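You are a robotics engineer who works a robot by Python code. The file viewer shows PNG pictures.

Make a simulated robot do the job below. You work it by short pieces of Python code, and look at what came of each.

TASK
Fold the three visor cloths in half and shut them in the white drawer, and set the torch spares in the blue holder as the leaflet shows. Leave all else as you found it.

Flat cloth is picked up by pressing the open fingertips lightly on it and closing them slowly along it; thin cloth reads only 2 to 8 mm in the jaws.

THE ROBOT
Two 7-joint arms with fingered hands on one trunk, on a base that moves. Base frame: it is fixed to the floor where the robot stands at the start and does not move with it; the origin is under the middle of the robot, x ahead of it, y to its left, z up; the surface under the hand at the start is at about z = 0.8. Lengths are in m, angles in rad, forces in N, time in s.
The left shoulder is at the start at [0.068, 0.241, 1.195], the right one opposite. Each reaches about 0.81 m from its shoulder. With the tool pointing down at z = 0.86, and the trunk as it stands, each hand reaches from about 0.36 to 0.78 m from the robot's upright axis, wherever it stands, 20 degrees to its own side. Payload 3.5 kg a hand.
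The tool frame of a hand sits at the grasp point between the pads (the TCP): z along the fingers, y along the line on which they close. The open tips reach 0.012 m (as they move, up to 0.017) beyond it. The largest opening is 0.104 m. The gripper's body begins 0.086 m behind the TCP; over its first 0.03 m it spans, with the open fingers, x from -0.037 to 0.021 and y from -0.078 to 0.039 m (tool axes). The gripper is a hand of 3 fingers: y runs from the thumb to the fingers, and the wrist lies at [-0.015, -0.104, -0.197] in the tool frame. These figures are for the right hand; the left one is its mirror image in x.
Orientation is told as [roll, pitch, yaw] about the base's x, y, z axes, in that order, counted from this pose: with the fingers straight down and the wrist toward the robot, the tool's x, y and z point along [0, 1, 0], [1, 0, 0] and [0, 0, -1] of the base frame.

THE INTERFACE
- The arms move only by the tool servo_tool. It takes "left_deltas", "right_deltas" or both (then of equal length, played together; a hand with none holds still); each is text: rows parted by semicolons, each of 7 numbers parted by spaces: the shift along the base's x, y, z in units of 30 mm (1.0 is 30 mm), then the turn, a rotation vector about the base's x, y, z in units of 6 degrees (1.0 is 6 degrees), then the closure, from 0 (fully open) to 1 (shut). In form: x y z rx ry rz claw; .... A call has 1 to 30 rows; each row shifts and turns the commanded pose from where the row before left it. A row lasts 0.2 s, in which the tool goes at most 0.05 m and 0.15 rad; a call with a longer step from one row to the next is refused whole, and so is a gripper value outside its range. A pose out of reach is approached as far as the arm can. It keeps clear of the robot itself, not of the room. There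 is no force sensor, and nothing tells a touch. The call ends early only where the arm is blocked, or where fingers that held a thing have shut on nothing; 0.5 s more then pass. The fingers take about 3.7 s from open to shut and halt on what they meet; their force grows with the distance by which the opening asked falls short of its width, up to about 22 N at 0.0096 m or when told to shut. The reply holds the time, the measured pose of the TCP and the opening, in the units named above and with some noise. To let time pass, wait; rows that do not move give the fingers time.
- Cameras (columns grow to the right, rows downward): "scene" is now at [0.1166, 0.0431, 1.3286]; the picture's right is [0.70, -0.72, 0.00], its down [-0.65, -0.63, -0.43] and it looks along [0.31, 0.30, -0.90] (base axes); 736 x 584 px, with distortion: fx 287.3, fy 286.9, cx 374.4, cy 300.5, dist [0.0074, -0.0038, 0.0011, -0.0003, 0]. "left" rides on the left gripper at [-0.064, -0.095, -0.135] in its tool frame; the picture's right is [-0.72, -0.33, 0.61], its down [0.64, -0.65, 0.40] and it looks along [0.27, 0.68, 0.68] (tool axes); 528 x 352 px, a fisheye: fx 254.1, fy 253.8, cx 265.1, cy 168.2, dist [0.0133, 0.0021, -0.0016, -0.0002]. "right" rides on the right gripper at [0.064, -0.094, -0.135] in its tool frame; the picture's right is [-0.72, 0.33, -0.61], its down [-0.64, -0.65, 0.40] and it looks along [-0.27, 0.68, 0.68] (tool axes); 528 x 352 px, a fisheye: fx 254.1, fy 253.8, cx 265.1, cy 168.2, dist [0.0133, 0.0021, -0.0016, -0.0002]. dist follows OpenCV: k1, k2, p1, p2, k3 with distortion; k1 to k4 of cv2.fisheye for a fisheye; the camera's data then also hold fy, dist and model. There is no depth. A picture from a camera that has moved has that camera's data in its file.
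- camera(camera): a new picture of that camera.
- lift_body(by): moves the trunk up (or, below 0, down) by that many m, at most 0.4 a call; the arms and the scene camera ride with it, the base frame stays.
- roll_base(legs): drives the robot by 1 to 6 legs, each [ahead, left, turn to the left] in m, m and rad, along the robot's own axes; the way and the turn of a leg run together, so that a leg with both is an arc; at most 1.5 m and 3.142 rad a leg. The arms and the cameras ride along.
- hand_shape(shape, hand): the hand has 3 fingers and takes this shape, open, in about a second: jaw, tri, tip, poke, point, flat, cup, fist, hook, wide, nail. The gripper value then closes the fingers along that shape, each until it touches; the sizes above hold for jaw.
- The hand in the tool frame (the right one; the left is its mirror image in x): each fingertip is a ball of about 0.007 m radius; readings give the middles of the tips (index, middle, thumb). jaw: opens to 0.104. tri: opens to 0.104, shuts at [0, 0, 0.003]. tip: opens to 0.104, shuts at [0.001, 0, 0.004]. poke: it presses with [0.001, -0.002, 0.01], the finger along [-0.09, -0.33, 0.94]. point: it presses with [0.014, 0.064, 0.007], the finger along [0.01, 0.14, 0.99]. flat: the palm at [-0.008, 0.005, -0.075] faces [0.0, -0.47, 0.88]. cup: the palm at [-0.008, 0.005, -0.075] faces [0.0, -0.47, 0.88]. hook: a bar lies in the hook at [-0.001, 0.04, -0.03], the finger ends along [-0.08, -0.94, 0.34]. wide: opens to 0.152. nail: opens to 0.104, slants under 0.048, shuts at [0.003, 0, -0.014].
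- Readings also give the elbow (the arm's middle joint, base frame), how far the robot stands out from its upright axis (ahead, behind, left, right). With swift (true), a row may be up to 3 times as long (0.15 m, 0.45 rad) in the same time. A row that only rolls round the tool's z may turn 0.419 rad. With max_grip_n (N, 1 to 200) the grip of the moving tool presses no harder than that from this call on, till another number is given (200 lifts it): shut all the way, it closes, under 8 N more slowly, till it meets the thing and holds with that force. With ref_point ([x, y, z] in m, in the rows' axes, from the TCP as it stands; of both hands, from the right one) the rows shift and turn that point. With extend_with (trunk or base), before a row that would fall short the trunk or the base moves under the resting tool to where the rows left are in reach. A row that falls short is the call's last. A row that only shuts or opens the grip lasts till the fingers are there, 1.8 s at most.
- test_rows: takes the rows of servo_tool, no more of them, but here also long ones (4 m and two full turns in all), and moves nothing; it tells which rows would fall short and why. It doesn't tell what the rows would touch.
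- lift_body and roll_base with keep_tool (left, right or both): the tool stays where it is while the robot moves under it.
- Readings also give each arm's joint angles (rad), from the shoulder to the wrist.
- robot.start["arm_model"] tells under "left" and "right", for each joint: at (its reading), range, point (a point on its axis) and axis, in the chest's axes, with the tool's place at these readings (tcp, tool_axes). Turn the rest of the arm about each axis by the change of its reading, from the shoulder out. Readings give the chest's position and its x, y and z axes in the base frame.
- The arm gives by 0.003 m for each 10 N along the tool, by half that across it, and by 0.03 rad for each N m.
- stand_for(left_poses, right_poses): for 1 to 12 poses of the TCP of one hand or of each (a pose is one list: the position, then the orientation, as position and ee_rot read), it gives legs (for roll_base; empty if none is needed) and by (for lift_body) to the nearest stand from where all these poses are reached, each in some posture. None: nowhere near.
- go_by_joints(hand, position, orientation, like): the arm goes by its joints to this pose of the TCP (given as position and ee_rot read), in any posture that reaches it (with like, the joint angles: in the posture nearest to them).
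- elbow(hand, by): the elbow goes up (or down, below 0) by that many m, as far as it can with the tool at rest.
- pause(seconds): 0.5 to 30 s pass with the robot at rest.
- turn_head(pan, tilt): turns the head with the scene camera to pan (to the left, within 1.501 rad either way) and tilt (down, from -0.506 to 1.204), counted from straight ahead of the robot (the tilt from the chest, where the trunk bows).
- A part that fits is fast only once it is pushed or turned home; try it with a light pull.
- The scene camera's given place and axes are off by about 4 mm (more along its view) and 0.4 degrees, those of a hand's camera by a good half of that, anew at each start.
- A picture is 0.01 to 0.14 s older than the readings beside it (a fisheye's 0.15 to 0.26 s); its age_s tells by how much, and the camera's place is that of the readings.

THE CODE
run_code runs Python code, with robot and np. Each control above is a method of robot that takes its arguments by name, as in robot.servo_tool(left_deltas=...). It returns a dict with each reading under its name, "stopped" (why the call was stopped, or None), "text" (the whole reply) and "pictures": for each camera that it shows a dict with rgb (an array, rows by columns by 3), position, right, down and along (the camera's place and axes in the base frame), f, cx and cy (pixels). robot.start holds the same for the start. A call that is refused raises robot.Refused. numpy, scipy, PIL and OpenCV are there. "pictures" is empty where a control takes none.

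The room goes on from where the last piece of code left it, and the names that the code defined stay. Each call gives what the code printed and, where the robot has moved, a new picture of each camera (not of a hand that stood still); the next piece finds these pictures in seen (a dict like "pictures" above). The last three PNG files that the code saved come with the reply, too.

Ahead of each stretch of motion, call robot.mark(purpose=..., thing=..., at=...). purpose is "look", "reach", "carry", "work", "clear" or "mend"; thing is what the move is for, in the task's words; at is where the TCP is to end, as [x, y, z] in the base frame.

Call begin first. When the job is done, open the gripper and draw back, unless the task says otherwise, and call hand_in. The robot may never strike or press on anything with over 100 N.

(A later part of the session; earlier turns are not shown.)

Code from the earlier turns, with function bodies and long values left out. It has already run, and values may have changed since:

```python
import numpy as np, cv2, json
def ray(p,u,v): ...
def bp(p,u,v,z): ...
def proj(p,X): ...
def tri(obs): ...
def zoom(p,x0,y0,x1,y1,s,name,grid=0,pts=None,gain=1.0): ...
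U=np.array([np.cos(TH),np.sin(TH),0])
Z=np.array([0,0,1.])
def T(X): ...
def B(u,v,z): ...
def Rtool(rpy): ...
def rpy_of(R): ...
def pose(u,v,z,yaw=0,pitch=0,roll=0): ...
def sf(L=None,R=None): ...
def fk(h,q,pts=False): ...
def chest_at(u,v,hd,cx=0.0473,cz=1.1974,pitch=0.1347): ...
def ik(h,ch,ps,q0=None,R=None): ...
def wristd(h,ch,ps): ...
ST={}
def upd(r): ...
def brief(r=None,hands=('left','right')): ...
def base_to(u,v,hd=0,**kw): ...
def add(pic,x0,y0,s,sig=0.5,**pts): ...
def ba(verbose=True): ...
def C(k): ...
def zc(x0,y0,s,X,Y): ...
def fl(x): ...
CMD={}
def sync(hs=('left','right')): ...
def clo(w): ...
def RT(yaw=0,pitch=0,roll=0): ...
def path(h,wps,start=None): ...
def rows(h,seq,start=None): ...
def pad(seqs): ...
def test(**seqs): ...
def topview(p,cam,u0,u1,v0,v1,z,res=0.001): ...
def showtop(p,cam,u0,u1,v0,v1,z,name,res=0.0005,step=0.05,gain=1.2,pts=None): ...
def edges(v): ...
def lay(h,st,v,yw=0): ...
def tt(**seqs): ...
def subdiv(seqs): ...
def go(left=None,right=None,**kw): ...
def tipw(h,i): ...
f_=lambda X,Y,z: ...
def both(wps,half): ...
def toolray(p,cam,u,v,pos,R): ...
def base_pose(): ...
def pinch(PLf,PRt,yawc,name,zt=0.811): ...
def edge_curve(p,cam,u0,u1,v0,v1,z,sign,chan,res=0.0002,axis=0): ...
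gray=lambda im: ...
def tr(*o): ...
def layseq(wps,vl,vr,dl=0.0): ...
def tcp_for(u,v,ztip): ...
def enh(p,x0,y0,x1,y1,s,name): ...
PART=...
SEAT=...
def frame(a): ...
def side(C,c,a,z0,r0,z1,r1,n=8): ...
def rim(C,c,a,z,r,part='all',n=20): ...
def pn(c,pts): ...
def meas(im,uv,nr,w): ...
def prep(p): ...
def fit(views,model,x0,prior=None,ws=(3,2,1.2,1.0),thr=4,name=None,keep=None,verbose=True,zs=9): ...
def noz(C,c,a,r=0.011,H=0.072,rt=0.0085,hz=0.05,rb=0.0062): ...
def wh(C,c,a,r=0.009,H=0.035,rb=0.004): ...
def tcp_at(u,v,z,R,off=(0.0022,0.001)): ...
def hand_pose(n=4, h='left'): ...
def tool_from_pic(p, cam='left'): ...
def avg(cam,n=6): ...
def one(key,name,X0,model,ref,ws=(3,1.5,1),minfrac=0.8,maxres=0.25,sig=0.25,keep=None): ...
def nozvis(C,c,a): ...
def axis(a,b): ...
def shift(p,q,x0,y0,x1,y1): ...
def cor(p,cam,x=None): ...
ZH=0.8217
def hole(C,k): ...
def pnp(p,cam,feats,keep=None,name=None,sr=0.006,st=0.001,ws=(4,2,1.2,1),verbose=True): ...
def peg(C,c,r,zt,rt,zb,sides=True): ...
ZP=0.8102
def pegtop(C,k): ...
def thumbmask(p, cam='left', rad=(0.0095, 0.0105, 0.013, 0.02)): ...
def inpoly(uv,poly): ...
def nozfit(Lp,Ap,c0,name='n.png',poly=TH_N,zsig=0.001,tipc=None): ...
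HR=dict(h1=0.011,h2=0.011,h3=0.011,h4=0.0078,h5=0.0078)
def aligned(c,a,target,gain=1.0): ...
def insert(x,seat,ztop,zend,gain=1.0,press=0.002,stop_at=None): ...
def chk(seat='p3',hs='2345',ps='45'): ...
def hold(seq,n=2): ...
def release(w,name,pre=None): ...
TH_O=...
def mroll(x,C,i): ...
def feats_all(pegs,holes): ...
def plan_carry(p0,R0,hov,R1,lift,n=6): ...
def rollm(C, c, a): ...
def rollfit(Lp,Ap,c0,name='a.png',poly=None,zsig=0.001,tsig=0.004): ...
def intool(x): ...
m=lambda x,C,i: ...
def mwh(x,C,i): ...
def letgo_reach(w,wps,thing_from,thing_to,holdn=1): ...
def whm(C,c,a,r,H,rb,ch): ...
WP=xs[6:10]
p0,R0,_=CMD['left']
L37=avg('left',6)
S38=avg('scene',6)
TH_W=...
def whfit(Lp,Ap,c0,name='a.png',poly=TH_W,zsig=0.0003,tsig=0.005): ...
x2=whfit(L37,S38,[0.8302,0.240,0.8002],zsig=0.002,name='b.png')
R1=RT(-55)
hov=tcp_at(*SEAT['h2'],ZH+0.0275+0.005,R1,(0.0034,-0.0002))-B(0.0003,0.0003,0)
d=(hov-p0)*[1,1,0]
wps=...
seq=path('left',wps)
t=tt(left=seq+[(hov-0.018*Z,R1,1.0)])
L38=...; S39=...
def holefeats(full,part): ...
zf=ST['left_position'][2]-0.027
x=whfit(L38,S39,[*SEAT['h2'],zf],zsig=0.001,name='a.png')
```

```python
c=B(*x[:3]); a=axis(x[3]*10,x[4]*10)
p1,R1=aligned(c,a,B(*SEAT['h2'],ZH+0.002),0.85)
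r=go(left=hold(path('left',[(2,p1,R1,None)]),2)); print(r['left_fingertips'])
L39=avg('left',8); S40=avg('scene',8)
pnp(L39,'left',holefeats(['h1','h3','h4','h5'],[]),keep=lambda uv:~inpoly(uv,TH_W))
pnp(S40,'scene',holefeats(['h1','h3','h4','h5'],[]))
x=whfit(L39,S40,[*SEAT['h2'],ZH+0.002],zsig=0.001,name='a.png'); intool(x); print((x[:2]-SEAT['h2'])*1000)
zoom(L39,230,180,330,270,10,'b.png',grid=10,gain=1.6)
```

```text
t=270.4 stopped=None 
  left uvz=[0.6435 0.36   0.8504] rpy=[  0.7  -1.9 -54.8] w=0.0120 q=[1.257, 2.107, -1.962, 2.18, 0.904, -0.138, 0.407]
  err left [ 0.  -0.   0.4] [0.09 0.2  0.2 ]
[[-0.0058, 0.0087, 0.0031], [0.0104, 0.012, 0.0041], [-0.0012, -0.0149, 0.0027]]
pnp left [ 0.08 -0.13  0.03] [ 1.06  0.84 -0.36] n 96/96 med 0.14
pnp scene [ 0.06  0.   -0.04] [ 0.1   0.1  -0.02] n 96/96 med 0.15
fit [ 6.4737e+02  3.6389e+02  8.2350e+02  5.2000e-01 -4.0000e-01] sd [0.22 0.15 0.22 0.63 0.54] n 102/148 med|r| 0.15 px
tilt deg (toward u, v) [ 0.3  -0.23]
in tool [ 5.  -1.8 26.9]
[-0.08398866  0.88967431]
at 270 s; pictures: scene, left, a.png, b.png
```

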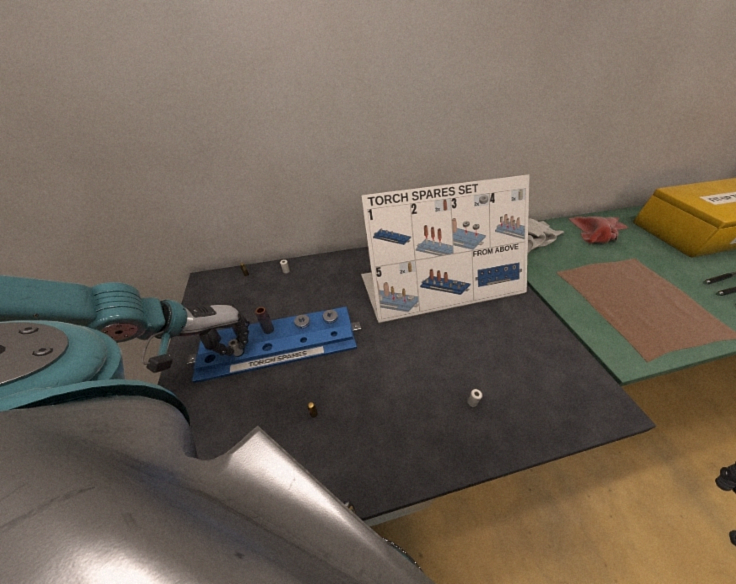

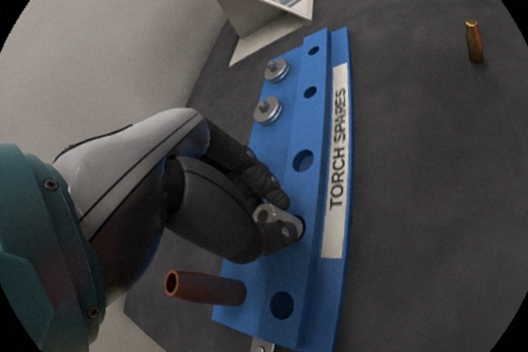

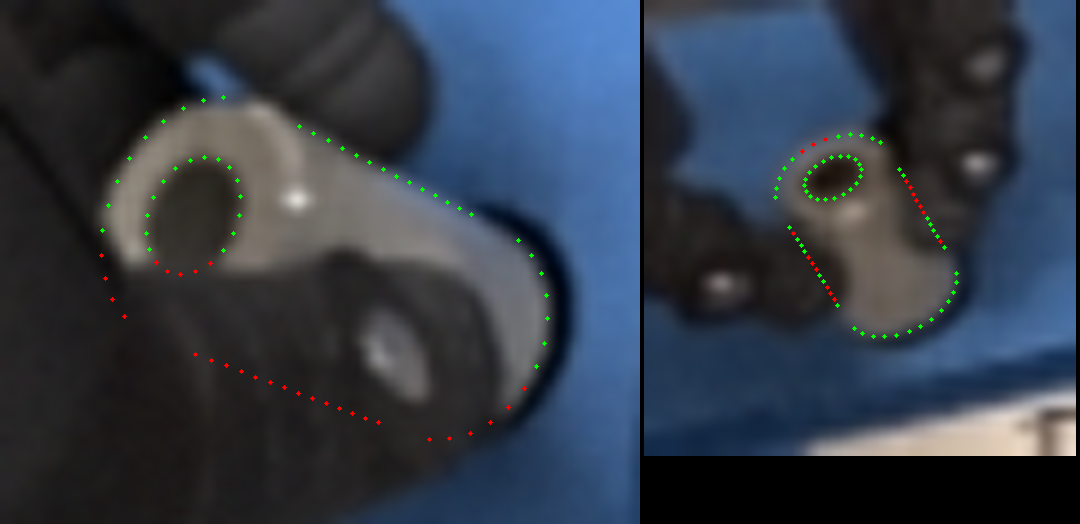

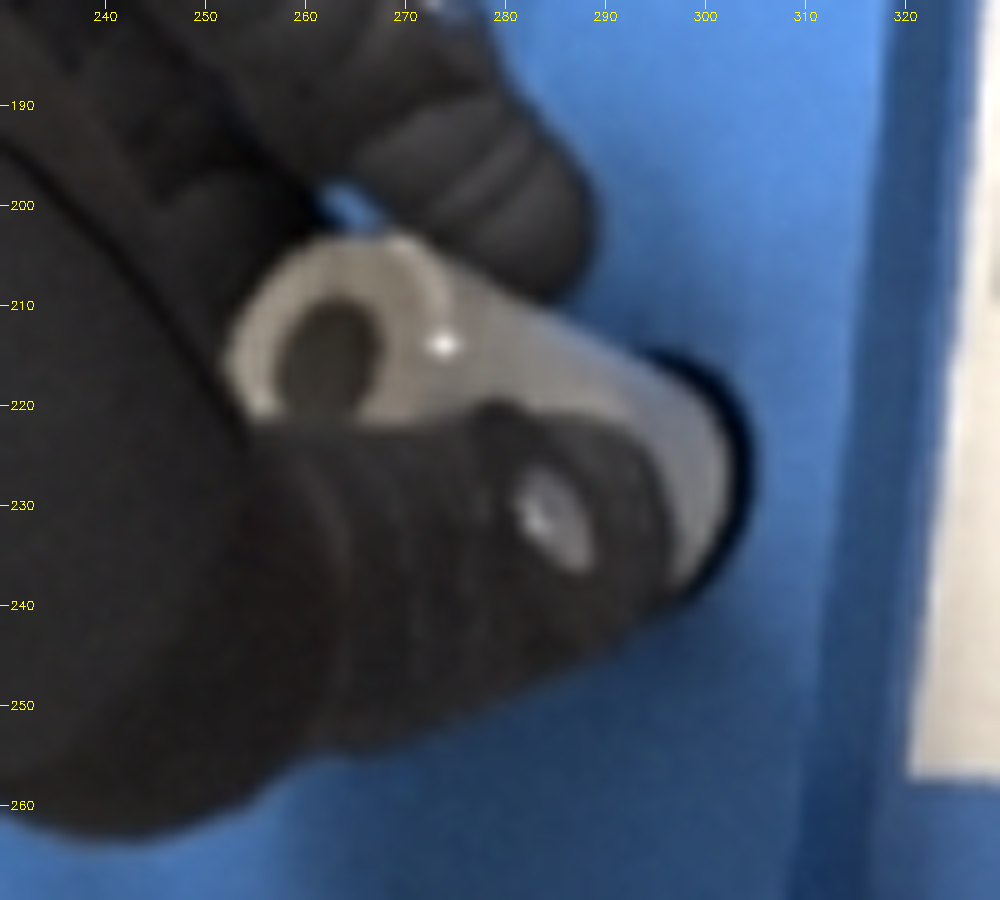

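```python
def sink(x,seat,gain=0.0,press=0.0015,depth=0.0115,k=1.0):
    p,R,c=CMD['left']; d=np.array(SEAT[seat])-x[:2]
    p1,R1=aligned(B(*x[:3]),axis(x[3]*10,x[4]*10),B(x[0]+k*d[0],x[1]+k*d[1],x[2]-0.0005),gain)
    z=lambda zf:p1+(zf-(x[2]-0.0005))*Z
    return go(left=hold(path('left',[(1,p1,R1,None),(2,z(ZH-0.003),None,None),(3,z(ZH-depth-press),None,None)]),1))
robot.mark(purpose="carry", thing="white sleeve (torch spare)", at=list(CMD['left'][0]-0.014*Z))
r=sink(x,'h2',k=0.9); print(r['left_fingertips'])
L40=avg('left',4); S41=avg('scene',4)
zoom(L40,230,180,330,270,10,'b.png',grid=10,gain=1.6)
zoom(S41,190,300,290,380,9,'c.png',grid=10,gain=1.5)
x=whfit(L40,S41,[*SEAT['h2'],ZP],zsig=0.002,name=None); intool(x)
```

```text
t=272.0 stopped=None 
  left uvz=[0.6438 0.3584 0.8366] rpy=[  0.8  -2.  -54.9] w=0.0113 q=[1.354, 2.086, -2.058, 2.152, 0.85, -0.154, 0.424]
  err left [ 0.2 -0.8  1.4] [0.03 0.05 0.09]
[[-0.0059, 0.0087, 0.003], [0.0104, 0.012, 0.0041], [0.0005, -0.0146, 0.0032]]
fit [645.03 363.09 811.32   6.84  -2.68] sd [0.34 0.25 0.29 0.96 0.83] n 110/148 med|r| 0.29 px
tilt deg (toward u, v) [ 3.92 -1.53]
in tool [ 3.3 -4.  25.2]
at 272 s; pictures: scene, left, b.png, c.png
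```

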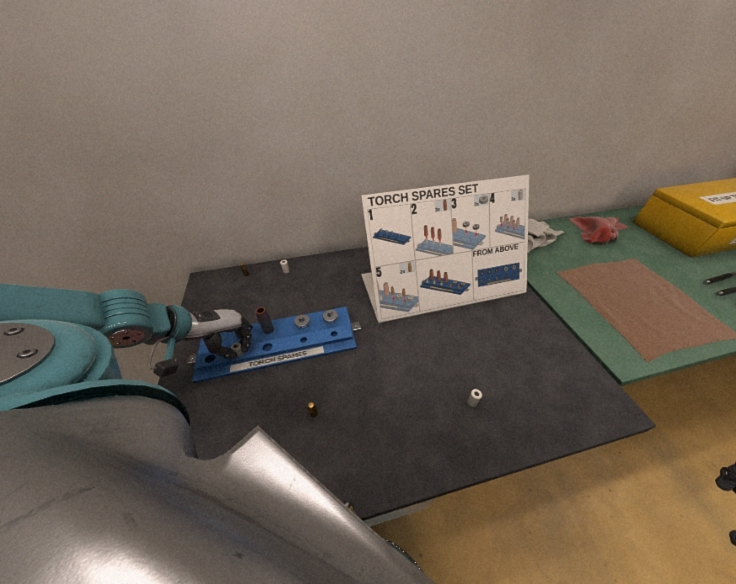

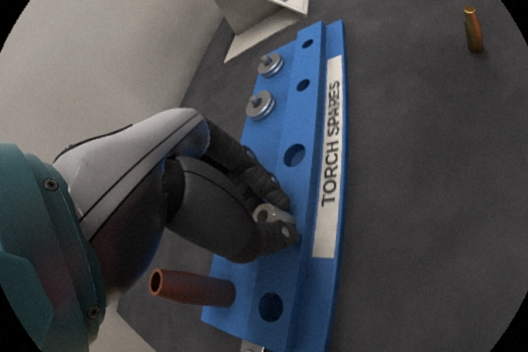

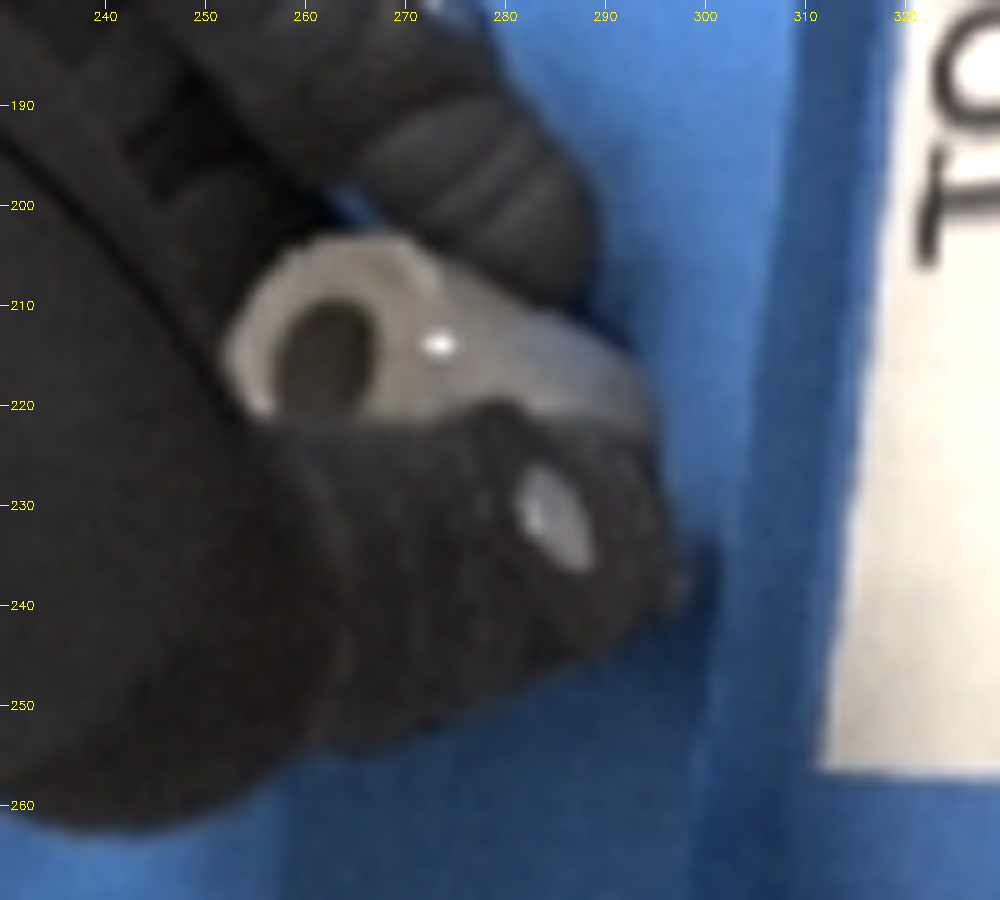

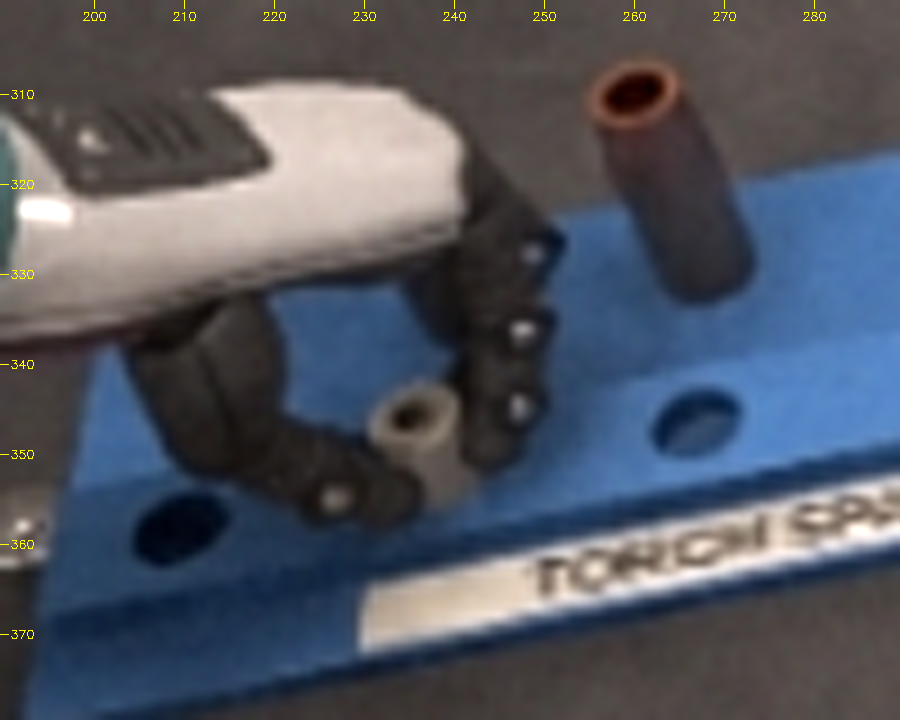

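```python
p,R,c=CMD['left']
w=clo(0.034); w2=clo(0.038)
R2=RT(-35); g2=tcp_at(*PART['w2'],0.828,R2,(0.0013,-0.001))-B(0.0006,0.0002,0)
d=(g2-p)*[1,1,0]
wps=[(3,p+0.04*Z,None,w),(2,p+0.07*Z+0.05*d,None,w),(3,B(*T(p+0.4*d)[:2],0.912),RT(-45),w),(4,g2+0.04*Z-0.05*d,R2,w2),(2,g2+0.018*Z,None,w2),(3,g2,None,w2)]
s2=path('left',wps,start=(p,R,w)); print(np.array([T(q[0]) for q in s2])); t=tt(left=s2); print(t)
```

```text
[[0.6436 0.3592 0.846 ]
 [0.6436 0.3592 0.8603]
 [0.6436 0.3592 0.8752]
 [0.6479 0.3576 0.8927]
 [0.6579 0.3538 0.9052]
 [0.681  0.345  0.9088]
 [0.7188 0.3307 0.9112]
 [0.7583 0.3157 0.912 ]
 [0.8011 0.2995 0.9072]
 [0.8496 0.2811 0.8955]
 [0.8918 0.2651 0.8811]
 [0.9161 0.2559 0.868 ]
 [0.9261 0.2522 0.8562]
 [0.9304 0.2505 0.846 ]
 [0.9304 0.2505 0.8385]
 [0.9304 0.2505 0.8322]
 [0.9304 0.2505 0.828 ]]
every row is in reach
at 272 s; pictures: scene
```

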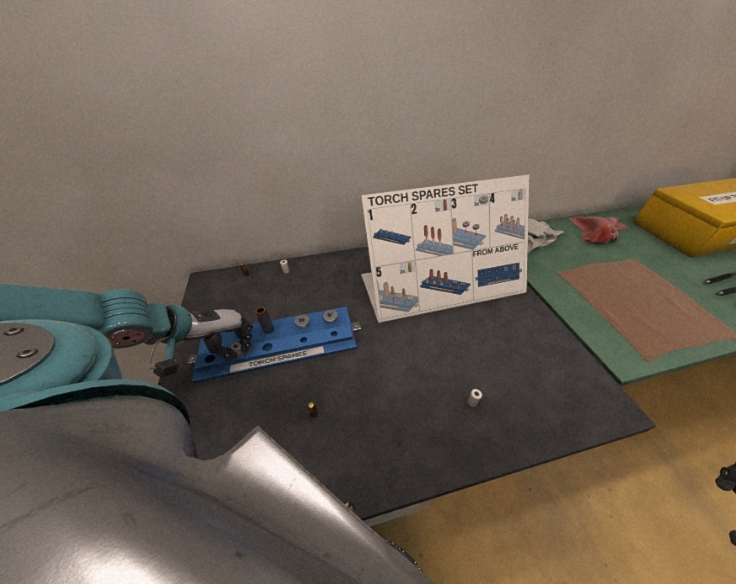

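```python
r=letgo_reach(w,wps,"white sleeve (torch spare)","white sleeve (torch spare)")
L41=avg('left',6); S42=avg('scene',6)
x=whfit(L41,None,[*PART['w2'],0.8002],poly=TH_O,zsig=0.0001,tsig=0.0003); intool(x)
zoom(S42,190,230,350,380,6,'c.png',grid=10,gain=1.5)
```

```text
opened 0.0331 None
t=277.2 stopped=None 
  left uvz=[0.9306 0.2502 0.8283] rpy=[  0.1   0.1 -34.8] w=0.0361 q=[0.7, 1.075, -0.482, 0.899, 1.26, -0.785, -0.169]
  err left [ 0.2 -0.3  0.3] [ 0.16 -0.01  0.19]
fit [ 9.2981e+02  2.5239e+02  8.0015e+02 -3.0000e-02 -1.1000e-01] sd [0.12 0.07 0.11 0.26 0.25] n 67/74 med|r| 0.10 px
tilt deg (toward u, v) [-0.01 -0.06]
in tool [ 1.3 -1.8 28.2]
at 277 s; pictures: scene, left, a.png, c.png
```

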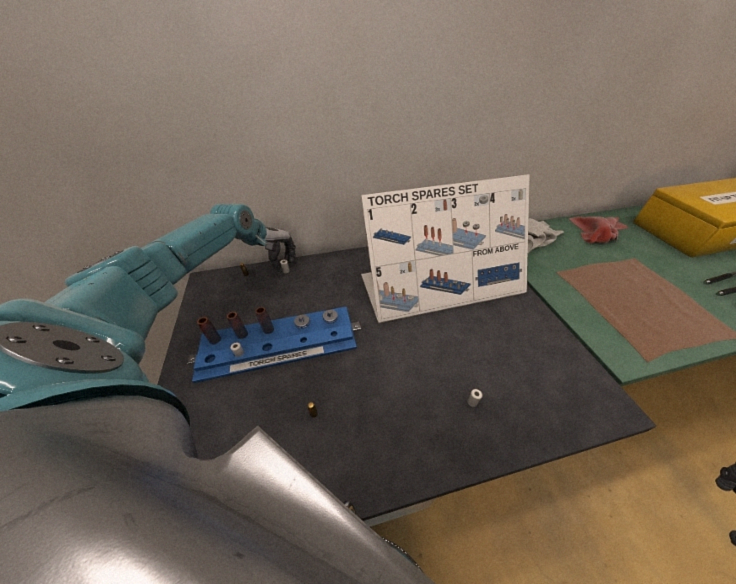

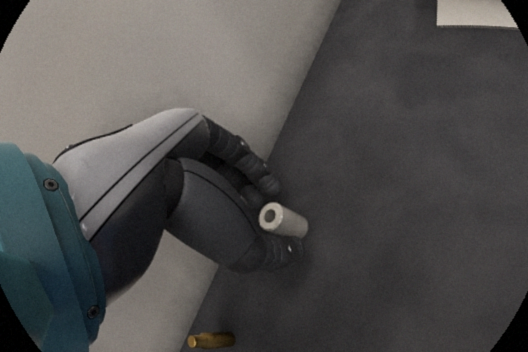

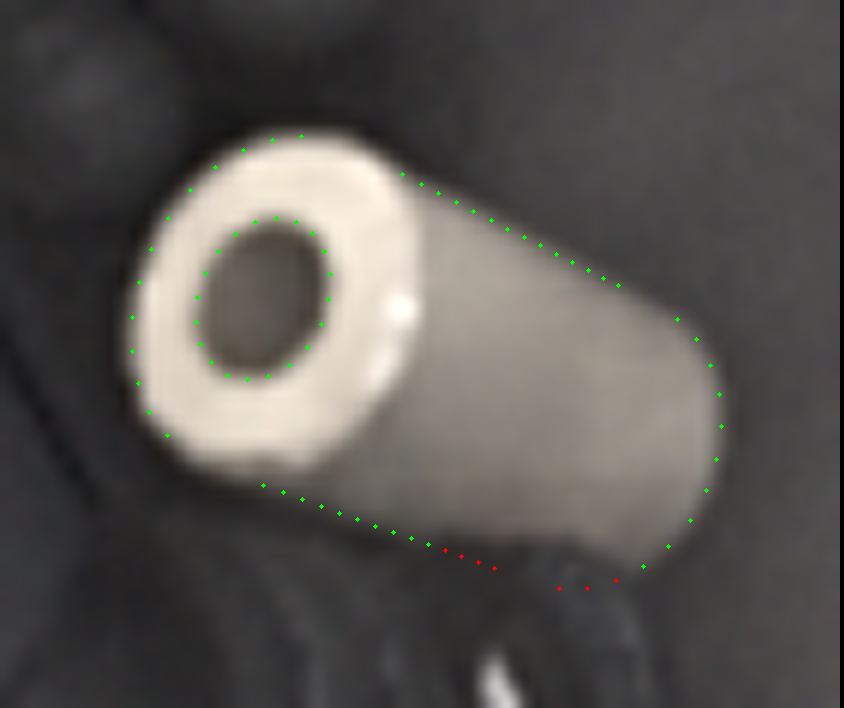

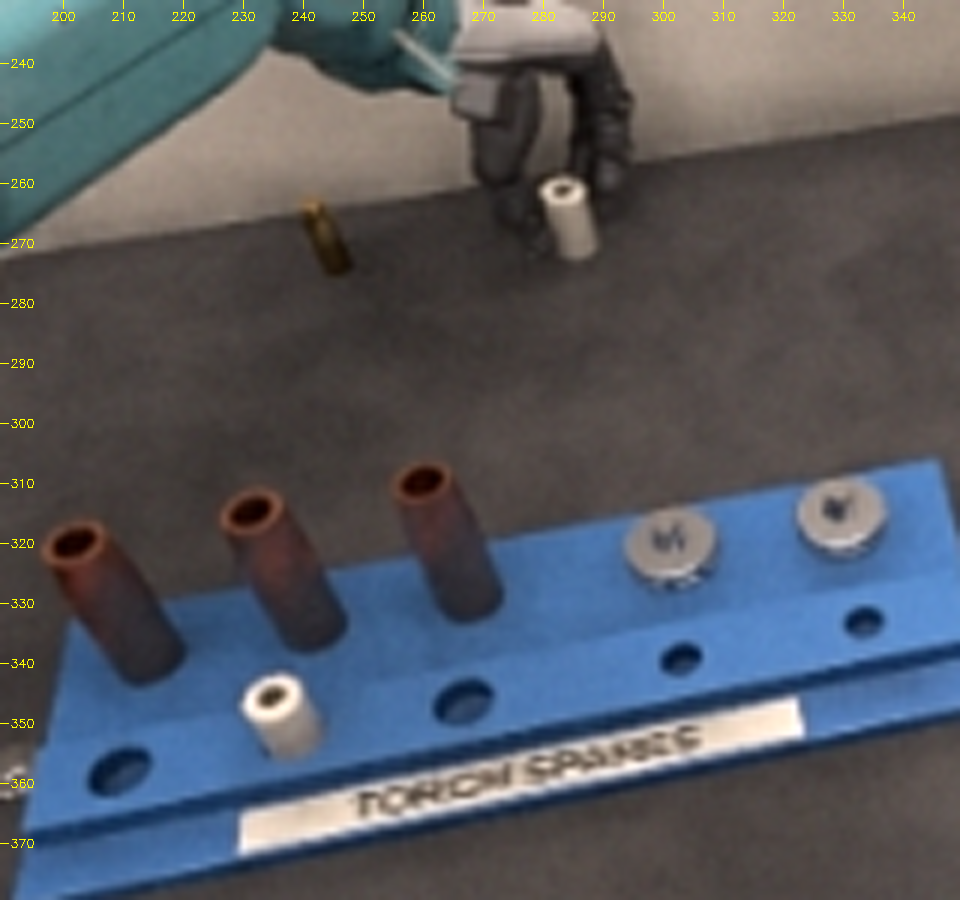

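```python
p0,R0,_=CMD['left']
R1=RT(-55); hov=tcp_at(*SEAT['h1'],ZH+0.0272+0.004,R1,(0.0025,-0.0015))-B(0.0003,0.0,0)
d=(hov-p0)*[1,1,0]
wps=[(3,p0+0.035*Z+0.04*d,None,1.0),(4,p0+0.085*Z+0.42*d,RT(-43),1.0),(3,p0+0.094*Z+0.78*d,RT(-52),1.0),(3,hov+0.047*Z-0.012*d,R1,1.0),(4,hov,None,1.0)]
seq=path('left',wps,start=(p0,R0,1.0)); print(np.array([T(q[0]) for q in seq])); t=tt(left=seq+[(hov-0.018*Z,R1,1.0)]); print(t)
if 'every' in t:
  r=go(left=[(p0,R0,1.0)],max_grip_n=10,quiet=True); print(r['left_width'],r['left_fingertips'])
  L42=avg('left',4); x=whfit(L42,None,[0.9305,0.252,0.8002],zsig=0.001,name='c.png'); o=intool(x)
  if 0.010<r['left_width']<0.020 and np.hypot(x[3],x[4])<0.01:
    robot.mark(purpose="carry", thing="white sleeve (torch spare)", at=list(hov-0.016*Z))
    r=go(left=hold(seq,2)); print(r['left_fingertips'])
    L43=avg('left',8); S43=avg('scene',8)
    pnp(L43,'left',holefeats(['h3','h4','h5'],['h1']),keep=lambda uv:~inpoly(uv,TH_W))
    pnp(S43,'scene',holefeats(['h3','h4','h5'],['h1']))
    x=whfit(L43,S43,[*SEAT['h1'],ZH+0.004],zsig=0.001,name='a.png'); intool(x); print((x[:2]-SEAT['h1'])*1000)
    zoom(L43,230,180,330,270,10,'b.png',grid=10,gain=1.6)
```

```text
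[[0.9279 0.252  0.8375]
 [0.9243 0.2541 0.8501]
 [0.9191 0.2573 0.863 ]
 [0.9043 0.2661 0.8767]
 [0.877  0.2824 0.8917]
 [0.8439 0.3023 0.9048]
 [0.8112 0.3218 0.913 ]
 [0.7768 0.3424 0.9174]
 [0.7398 0.3645 0.9207]
 [0.709  0.383  0.922 ]
 [0.683  0.3985 0.9183]
 [0.6605 0.412  0.9096]
 [0.6499 0.4183 0.8999]
 [0.6485 0.4191 0.8886]
 [0.6476 0.4197 0.8749]
 [0.647  0.4201 0.8619]
 [0.6465 0.4203 0.8529]]
every row is in reach
0.0117 [[-0.0055, 0.0098, 0.0039], [0.0108, 0.0101, 0.0044], [0.0, -0.0174, 0.0027]]
fit [930.04 253.49 801.91   1.34  -1.99] sd [0.49 0.13 0.7  0.74 0.46] n 49/74 med|r| 0.10 px
tilt deg (toward u, v) [ 0.77 -1.14]
in tool [ 2.3 -2.3 26.2]
t=283.1 stopped=None 
  left uvz=[0.6467 0.4196 0.8525] rpy=[  0.   -0.1 -54.9] w=0.0092 q=[1.293, 2.213, -1.998, 2.058, 2.169, -0.208, -0.92]
  err left [ 0.2 -0.7 -0.4] [-0.11 -0.04  0.08]
[[-0.006, 0.0111, 0.0036], [0.0108, 0.0101, 0.0044], [0.0, -0.0174, 0.0027]]
pnp left [ 0.   -0.05  0.04] [ 0.41  0.87 -0.67] n 80/83 med 0.19
pnp scene [ 0.05 -0.02 -0.02] [ 0.29 -0.03 -0.4 ] n 83/83 med 0.13
fit [647.18 423.39 824.43   3.07  -2.11] sd [0.18 0.14 0.18 0.59 0.5 ] n 116/148 med|r| 0.15 px
tilt deg (toward u, v) [ 1.76 -1.21]
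in tool [ 2.6 -2.9 28.1]
[-0.83349378  0.38593317]
at 283 s; pictures: scene, left, c.png, a.png, b.png
```

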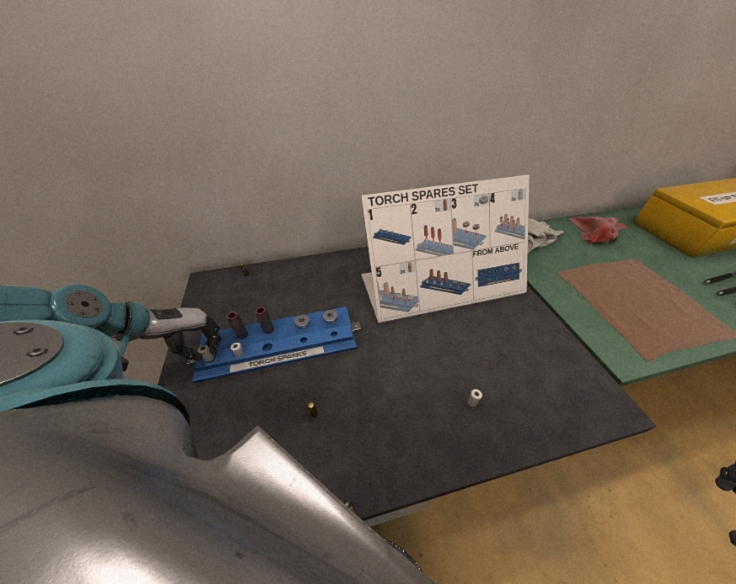

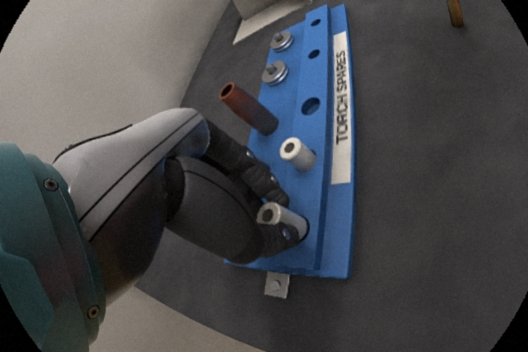

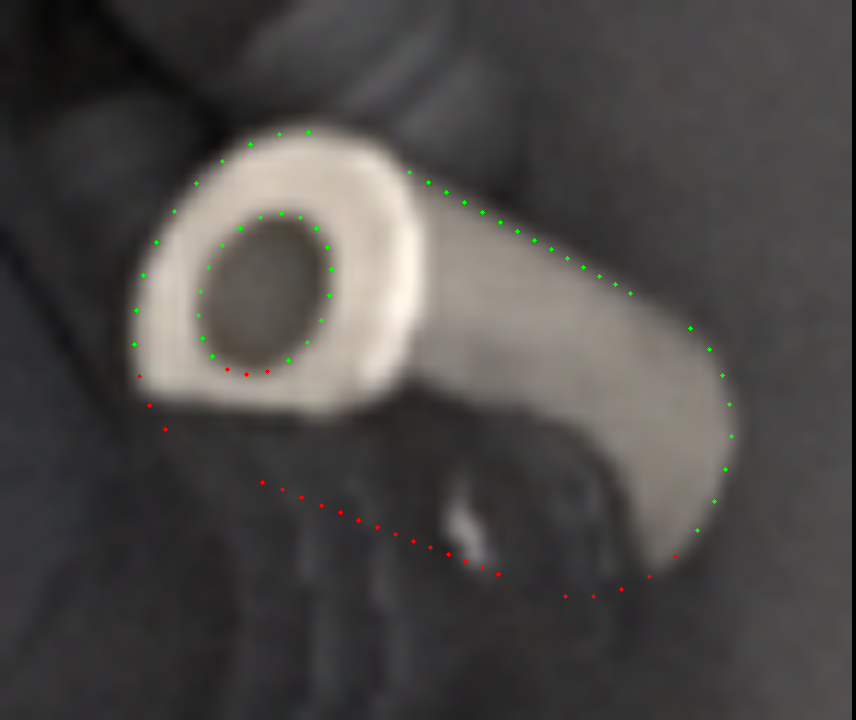

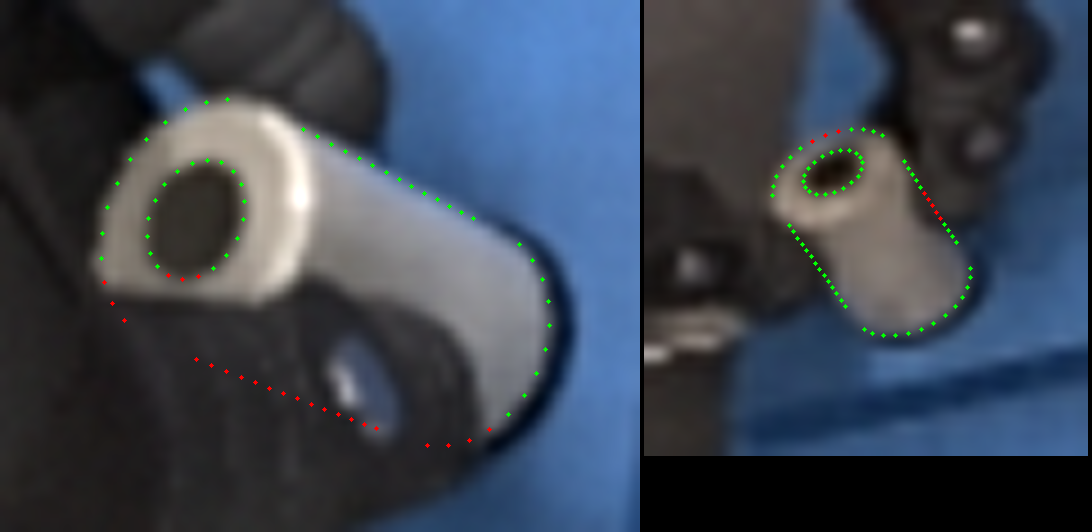

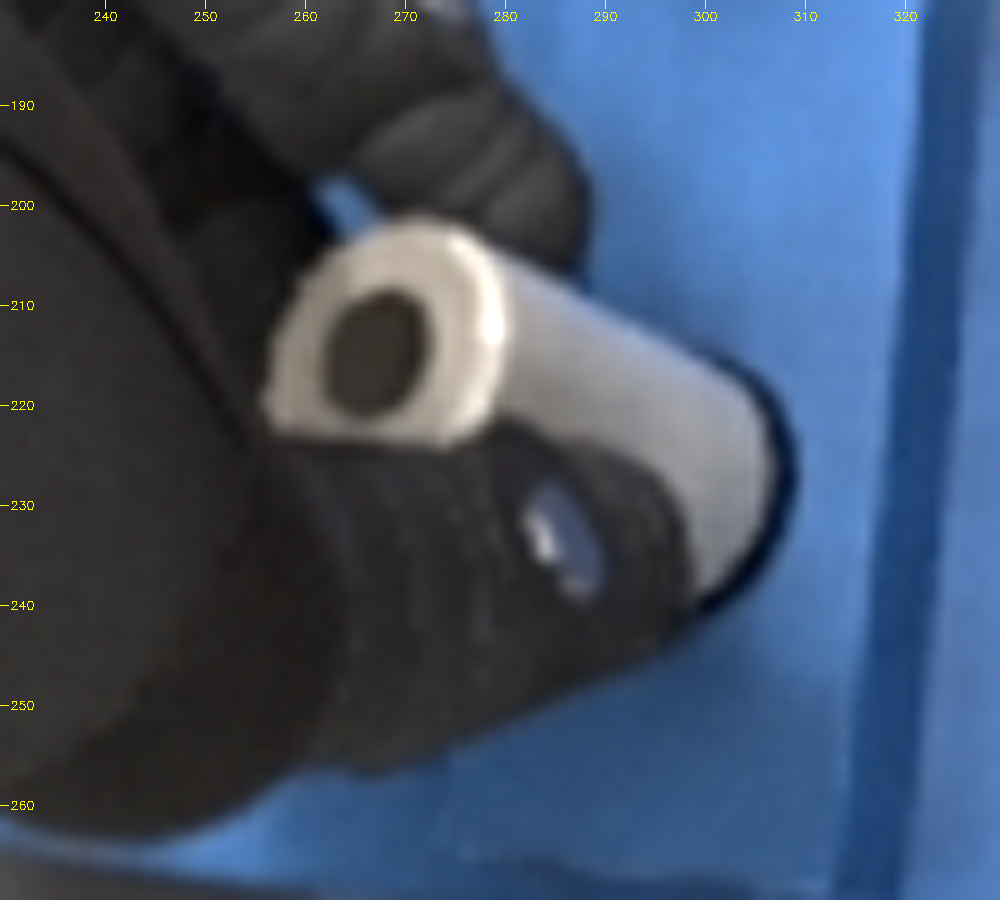

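```python
robot.mark(purpose="carry", thing="white sleeve (torch spare)", at=list(CMD['left'][0]-0.015*Z))
r=sink(x,'h1',k=0.85,press=0.0018); print(r['left_fingertips'])
L44=avg('left',4); S44=avg('scene',4)
zoom(L44,230,180,330,270,10,'b.png',grid=10,gain=1.6)
zoom(S44,170,300,270,380,9,'c.png',grid=10,gain=1.5)
```

```text
t=284.7 stopped=None 
  left uvz=[0.647  0.4192 0.8378] rpy=[  0.   -0.1 -54.9] w=0.0092 q=[1.337, 2.182, -2.061, 2.028, 2.166, -0.185, -0.935]
  err left [-0.2 -0.8  0.9] [-0.11 -0.04  0.08]
[[-0.0061, 0.0104, 0.0041], [0.0108, 0.0101, 0.0044], [0.0, -0.0174, 0.0027]]
at 285 s; pictures: scene, left, b.png, c.png
```

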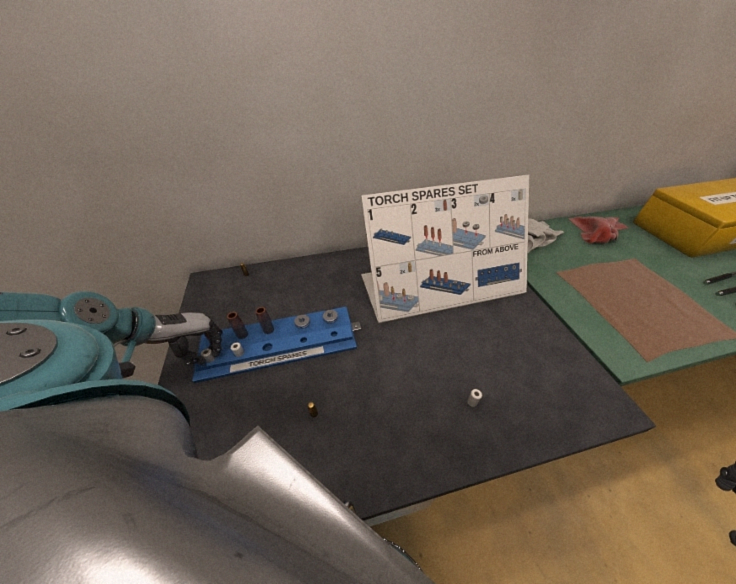

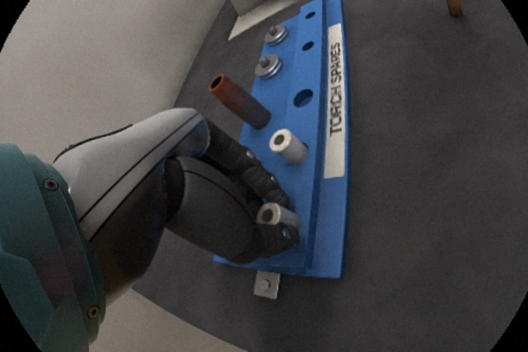

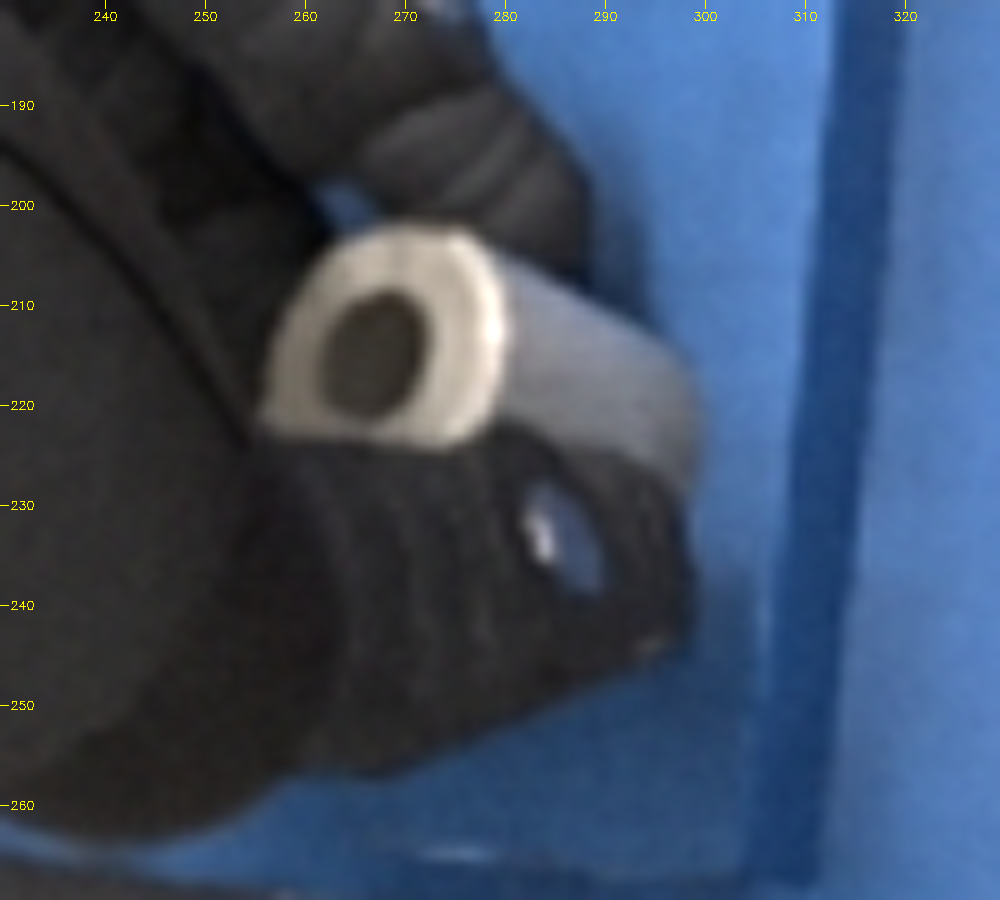

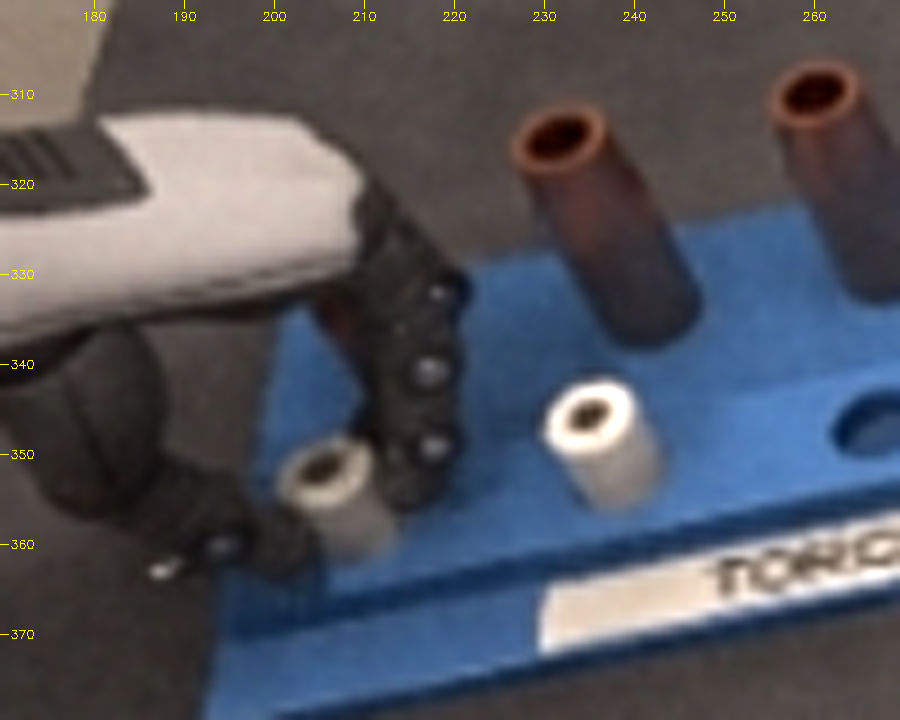

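```python
x=fit([(S42,'scene')],lambda x,C,i:whm(C,B(x[0],x[1],0.8002),Z,*WP),PART['w3'],name=None); print(PART['w3'])
zoom(L38,455,15,495,75,14,'a.png',grid=10,gain=1.8)
zoom(L41,180,320,245,352,14,'b.png',grid=10,gain=1.8)
p,R,c=CMD['left']
w=clo(0.034); w2=clo(0.042)
for yaw in(-50,-60,-70):
    R2=RT(yaw); g2=tcp_at(*PART['w3'],0.828,R2,(0.0013,-0.0015))
    d=(g2-p)*[1,1,0]
    wps=[(3,p+0.036*Z,None,w),(3,p+0.06*Z+0.1*d-0.008*U,None,w),(6,B(0.575,0.15,0.905),None,w2),(6,g2+0.045*Z-0.04*d,R2,w2),(2,g2+0.02*Z,None,w2),(3,g2,None,w2)]
    s2=path('left',wps,start=(p,R,w)); print(yaw,tt(left=s2))
print(np.array([T(q[0]) for q in s2]))
```

```text
fit [420.73 -88.28] sd [0.12 0.13] n 74/74 med|r| 0.15 px
(0.4214, -0.0885)
-50 left hand would fall short: row 10, 11, 12, 13, 14, 15, 16, 17, 18, 19, 20, 21, 22, 23 (row 10: joint 4 at its end (1 is at the shoulder); short by 0.011 m and 0.0 rad; a
-60 left hand would fall short: row 10, 11, 12, 13, 14, 15, 16, 17, 18, 19, 20, 21, 22, 23 (row 10: joint 4 at its end (1 is at the shoulder); short by 0.011 m and 0.0 rad; a
-70 left hand would fall short: row 10, 11, 12, 13, 14, 15, 16, 17, 18, 19, 20, 21, 22, 23 (row 10: joint 4 at its end (1 is at the shoulder); short by 0.011 m and 0.0 rad; a
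[[ 0.6472  0.42    0.8473]
 [ 0.6472  0.42    0.8609]
 [ 0.6472  0.42    0.8729]
 [ 0.6412  0.4117  0.8828]
 [ 0.6283  0.3921  0.8917]
 [ 0.6166  0.369   0.8969]
 [ 0.6091  0.3423  0.8992]
 [ 0.6031  0.3086  0.9012]
 [ 0.5975  0.2702  0.9028]
 [ 0.5916  0.2294  0.904 ]
 [ 0.5844  0.1885  0.9047]
 [ 0.575   0.15    0.905 ]
 [ 0.5577  0.1103  0.9037]
 [ 0.5308  0.067   0.9003]
 [ 0.4994  0.0235  0.895 ]
 [ 0.4687 -0.0162  0.8884]
 [ 0.4438 -0.0486  0.8809]
 [ 0.4298 -0.0699  0.873 ]
 [ 0.4235 -0.0838  0.8607]
 [ 0.4207 -0.0904  0.848 ]
 [ 0.4207 -0.0904  0.8396]
 [ 0.4207 -0.0904  0.8327]
 [ 0.4207 -0.0904  0.828 ]]
at 285 s; pictures: scene, a.png, b.png
```

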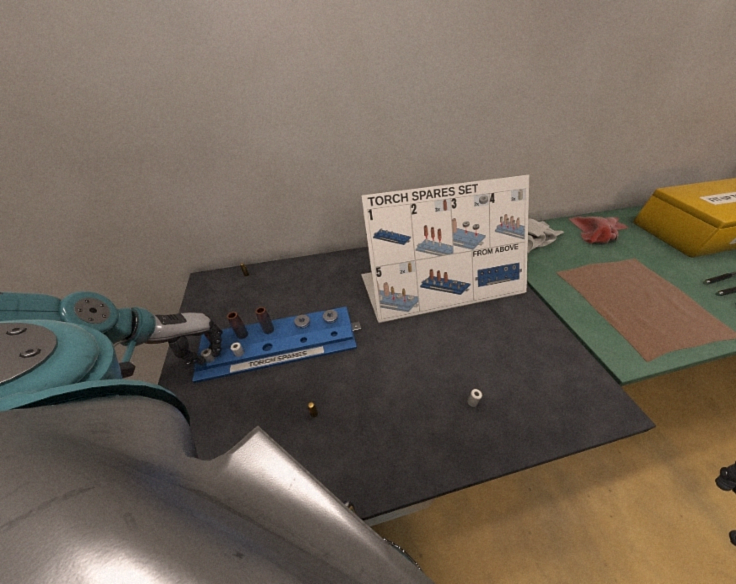

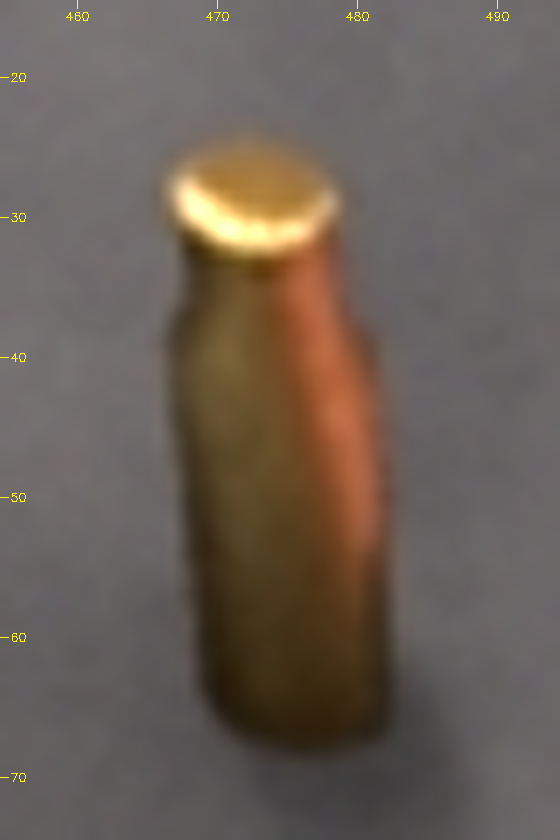

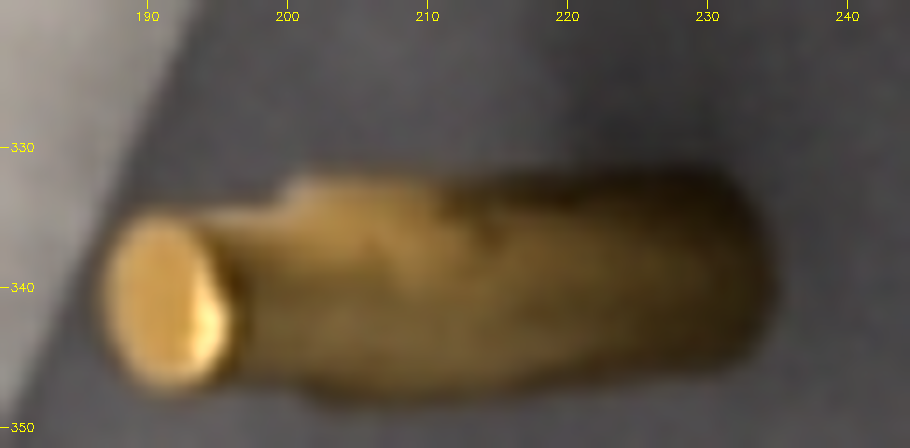

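```python
ch=(np.array(ST['chest position']),np.array(ST['chest axes']).T)
sh=ch[0]+ch[1]@np.array([0.02,0.2405,0]); print('shoulder',T(sh))
def wd(pos,R,dz=0): return np.linalg.norm(pos+R@np.array([0.015,-0.104,-0.197])-sh-dz*Z)
print([round(wd(q[0],q[1]),3) for q in s2])
print('now',wd(*CMD['left'][:2]))
for yaw in(20,0,-30,-55,-80,-100,-120,-140):
    print(yaw,'t2',[round(wd(B(0.4783,0.2208,z),RT(yaw),dz),3) for z,dz in((0.83,0),(0.88,0),(0.83,0.1),(0.88,0.1))],'h4',round(wd(B(*SEAT['h4'],0.87),RT(yaw)),3))
for yaw in(-60,-70):
    R2=RT(yaw); g2=tcp_at(*PART['w3'],0.828,R2,(0.0013,-0.0015))
    d=(g2-p)*[1,1,0]
    wps=[(3,p+0.036*Z,None,w),(3,B(0.632,0.365,0.885),None,w),(5,B(0.615,0.16,0.885),RT(-62),w2),(7,g2+0.042*Z-0.03*d,R2,w2),(2,g2+0.02*Z,None,w2),(3,g2,None,w2)]
    s2=path('left',wps,start=(p,R,w)); print(yaw,tt(left=s2))
print(np.array([np.r_[T(q[0]),wd(q[0],q[1])] for q in s2]).round(3))
```

```text
shoulder [0.333  0.3412 1.196 ]
[np.float64(0.352), np.float64(0.347), np.float64(0.342), np.float64(0.329), np.float64(0.307), np.float64(0.285), np.float64(0.267), np.float64(0.251), np.float64(0.239), np.float64(0.232), np.float64(0.232), np.float64(0.237), np.float64(0.244), np.float64(0.257), np.float64(0.275), np.float64(0.299), np.float64(0.323), np.float64(0.341), np.float64(0.357), np.float64(0.368), np.float64(0.371), np.float64(0.374), np.float64(0.376)]
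now 0.35682749667322616
20 t2 [np.float64(0.225), np.float64(0.19), np.float64(0.307), np.float64(0.264)] h4 0.284
0 t2 [np.float64(0.203), np.float64(0.164), np.float64(0.292), np.float64(0.247)] h4 0.267
-30 t2 [np.float64(0.189), np.float64(0.145), np.float64(0.282), np.float64(0.234)] h4 0.27
-55 t2 [np.float64(0.197), np.float64(0.156), np.float64(0.288), np.float64(0.241)] h4 0.296
-80 t2 [np.float64(0.221), np.float64(0.186), np.float64(0.305), np.float64(0.261)] h4 0.336
-100 t2 [np.float64(0.246), np.float64(0.215), np.float64(0.323), np.float64(0.283)] h4 0.37
-120 t2 [np.float64(0.272), np.float64(0.245), np.float64(0.344), np.float64(0.306)] h4 0.401
-140 t2 [np.float64(0.296), np.float64(0.271), np.float64(0.363), np.float64(0.327)] h4 0.427
-60 left hand would fall short: row 13, 14, 15, 16, 17, 18, 19, 20, 21, 22, 23 (row 13: joint 2, 5 at its end (1 is at the shoulder); short by 0.045 m and 0.017 rad; another 
-70 left hand would fall short: row 13, 14, 15, 16, 17, 18, 19, 20, 21, 22, 23 (row 13: joint 2, 5 at its end (1 is at the shoulder); short by 0.038 m and 0.017 rad; another 
[[ 0.647  0.42   0.848  0.352]
 [ 0.647  0.42   0.862  0.346]
 [ 0.647  0.42   0.873  0.342]
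 [ 0.644  0.411  0.879  0.333]
 [ 0.638  0.39   0.883  0.316]
 [ 0.632  0.365  0.885  0.3  ]
 [ 0.628  0.334  0.885  0.287]
 [ 0.626  0.293  0.885  0.277]
 [ 0.623  0.247  0.885  0.274]
 [ 0.62   0.201  0.885  0.277]
 [ 0.615  0.16   0.885  0.284]
 [ 0.601  0.121  0.885  0.288]
 [ 0.574  0.08   0.884  0.289]
 [ 0.539  0.039  0.882  0.293]
 [ 0.502  0.001  0.88   0.303]
 [ 0.468 -0.032  0.877  0.317]
 [ 0.441 -0.058  0.874  0.333]
 [ 0.428 -0.075  0.87   0.347]
 [ 0.423 -0.086  0.86   0.359]
 [ 0.421 -0.09   0.848  0.368]
 [ 0.421 -0.09   0.84   0.371]
 [ 0.421 -0.09   0.833  0.374]
 [ 0.421 -0.09   0.828  0.376]]
at 285 s; pictures: scene
```

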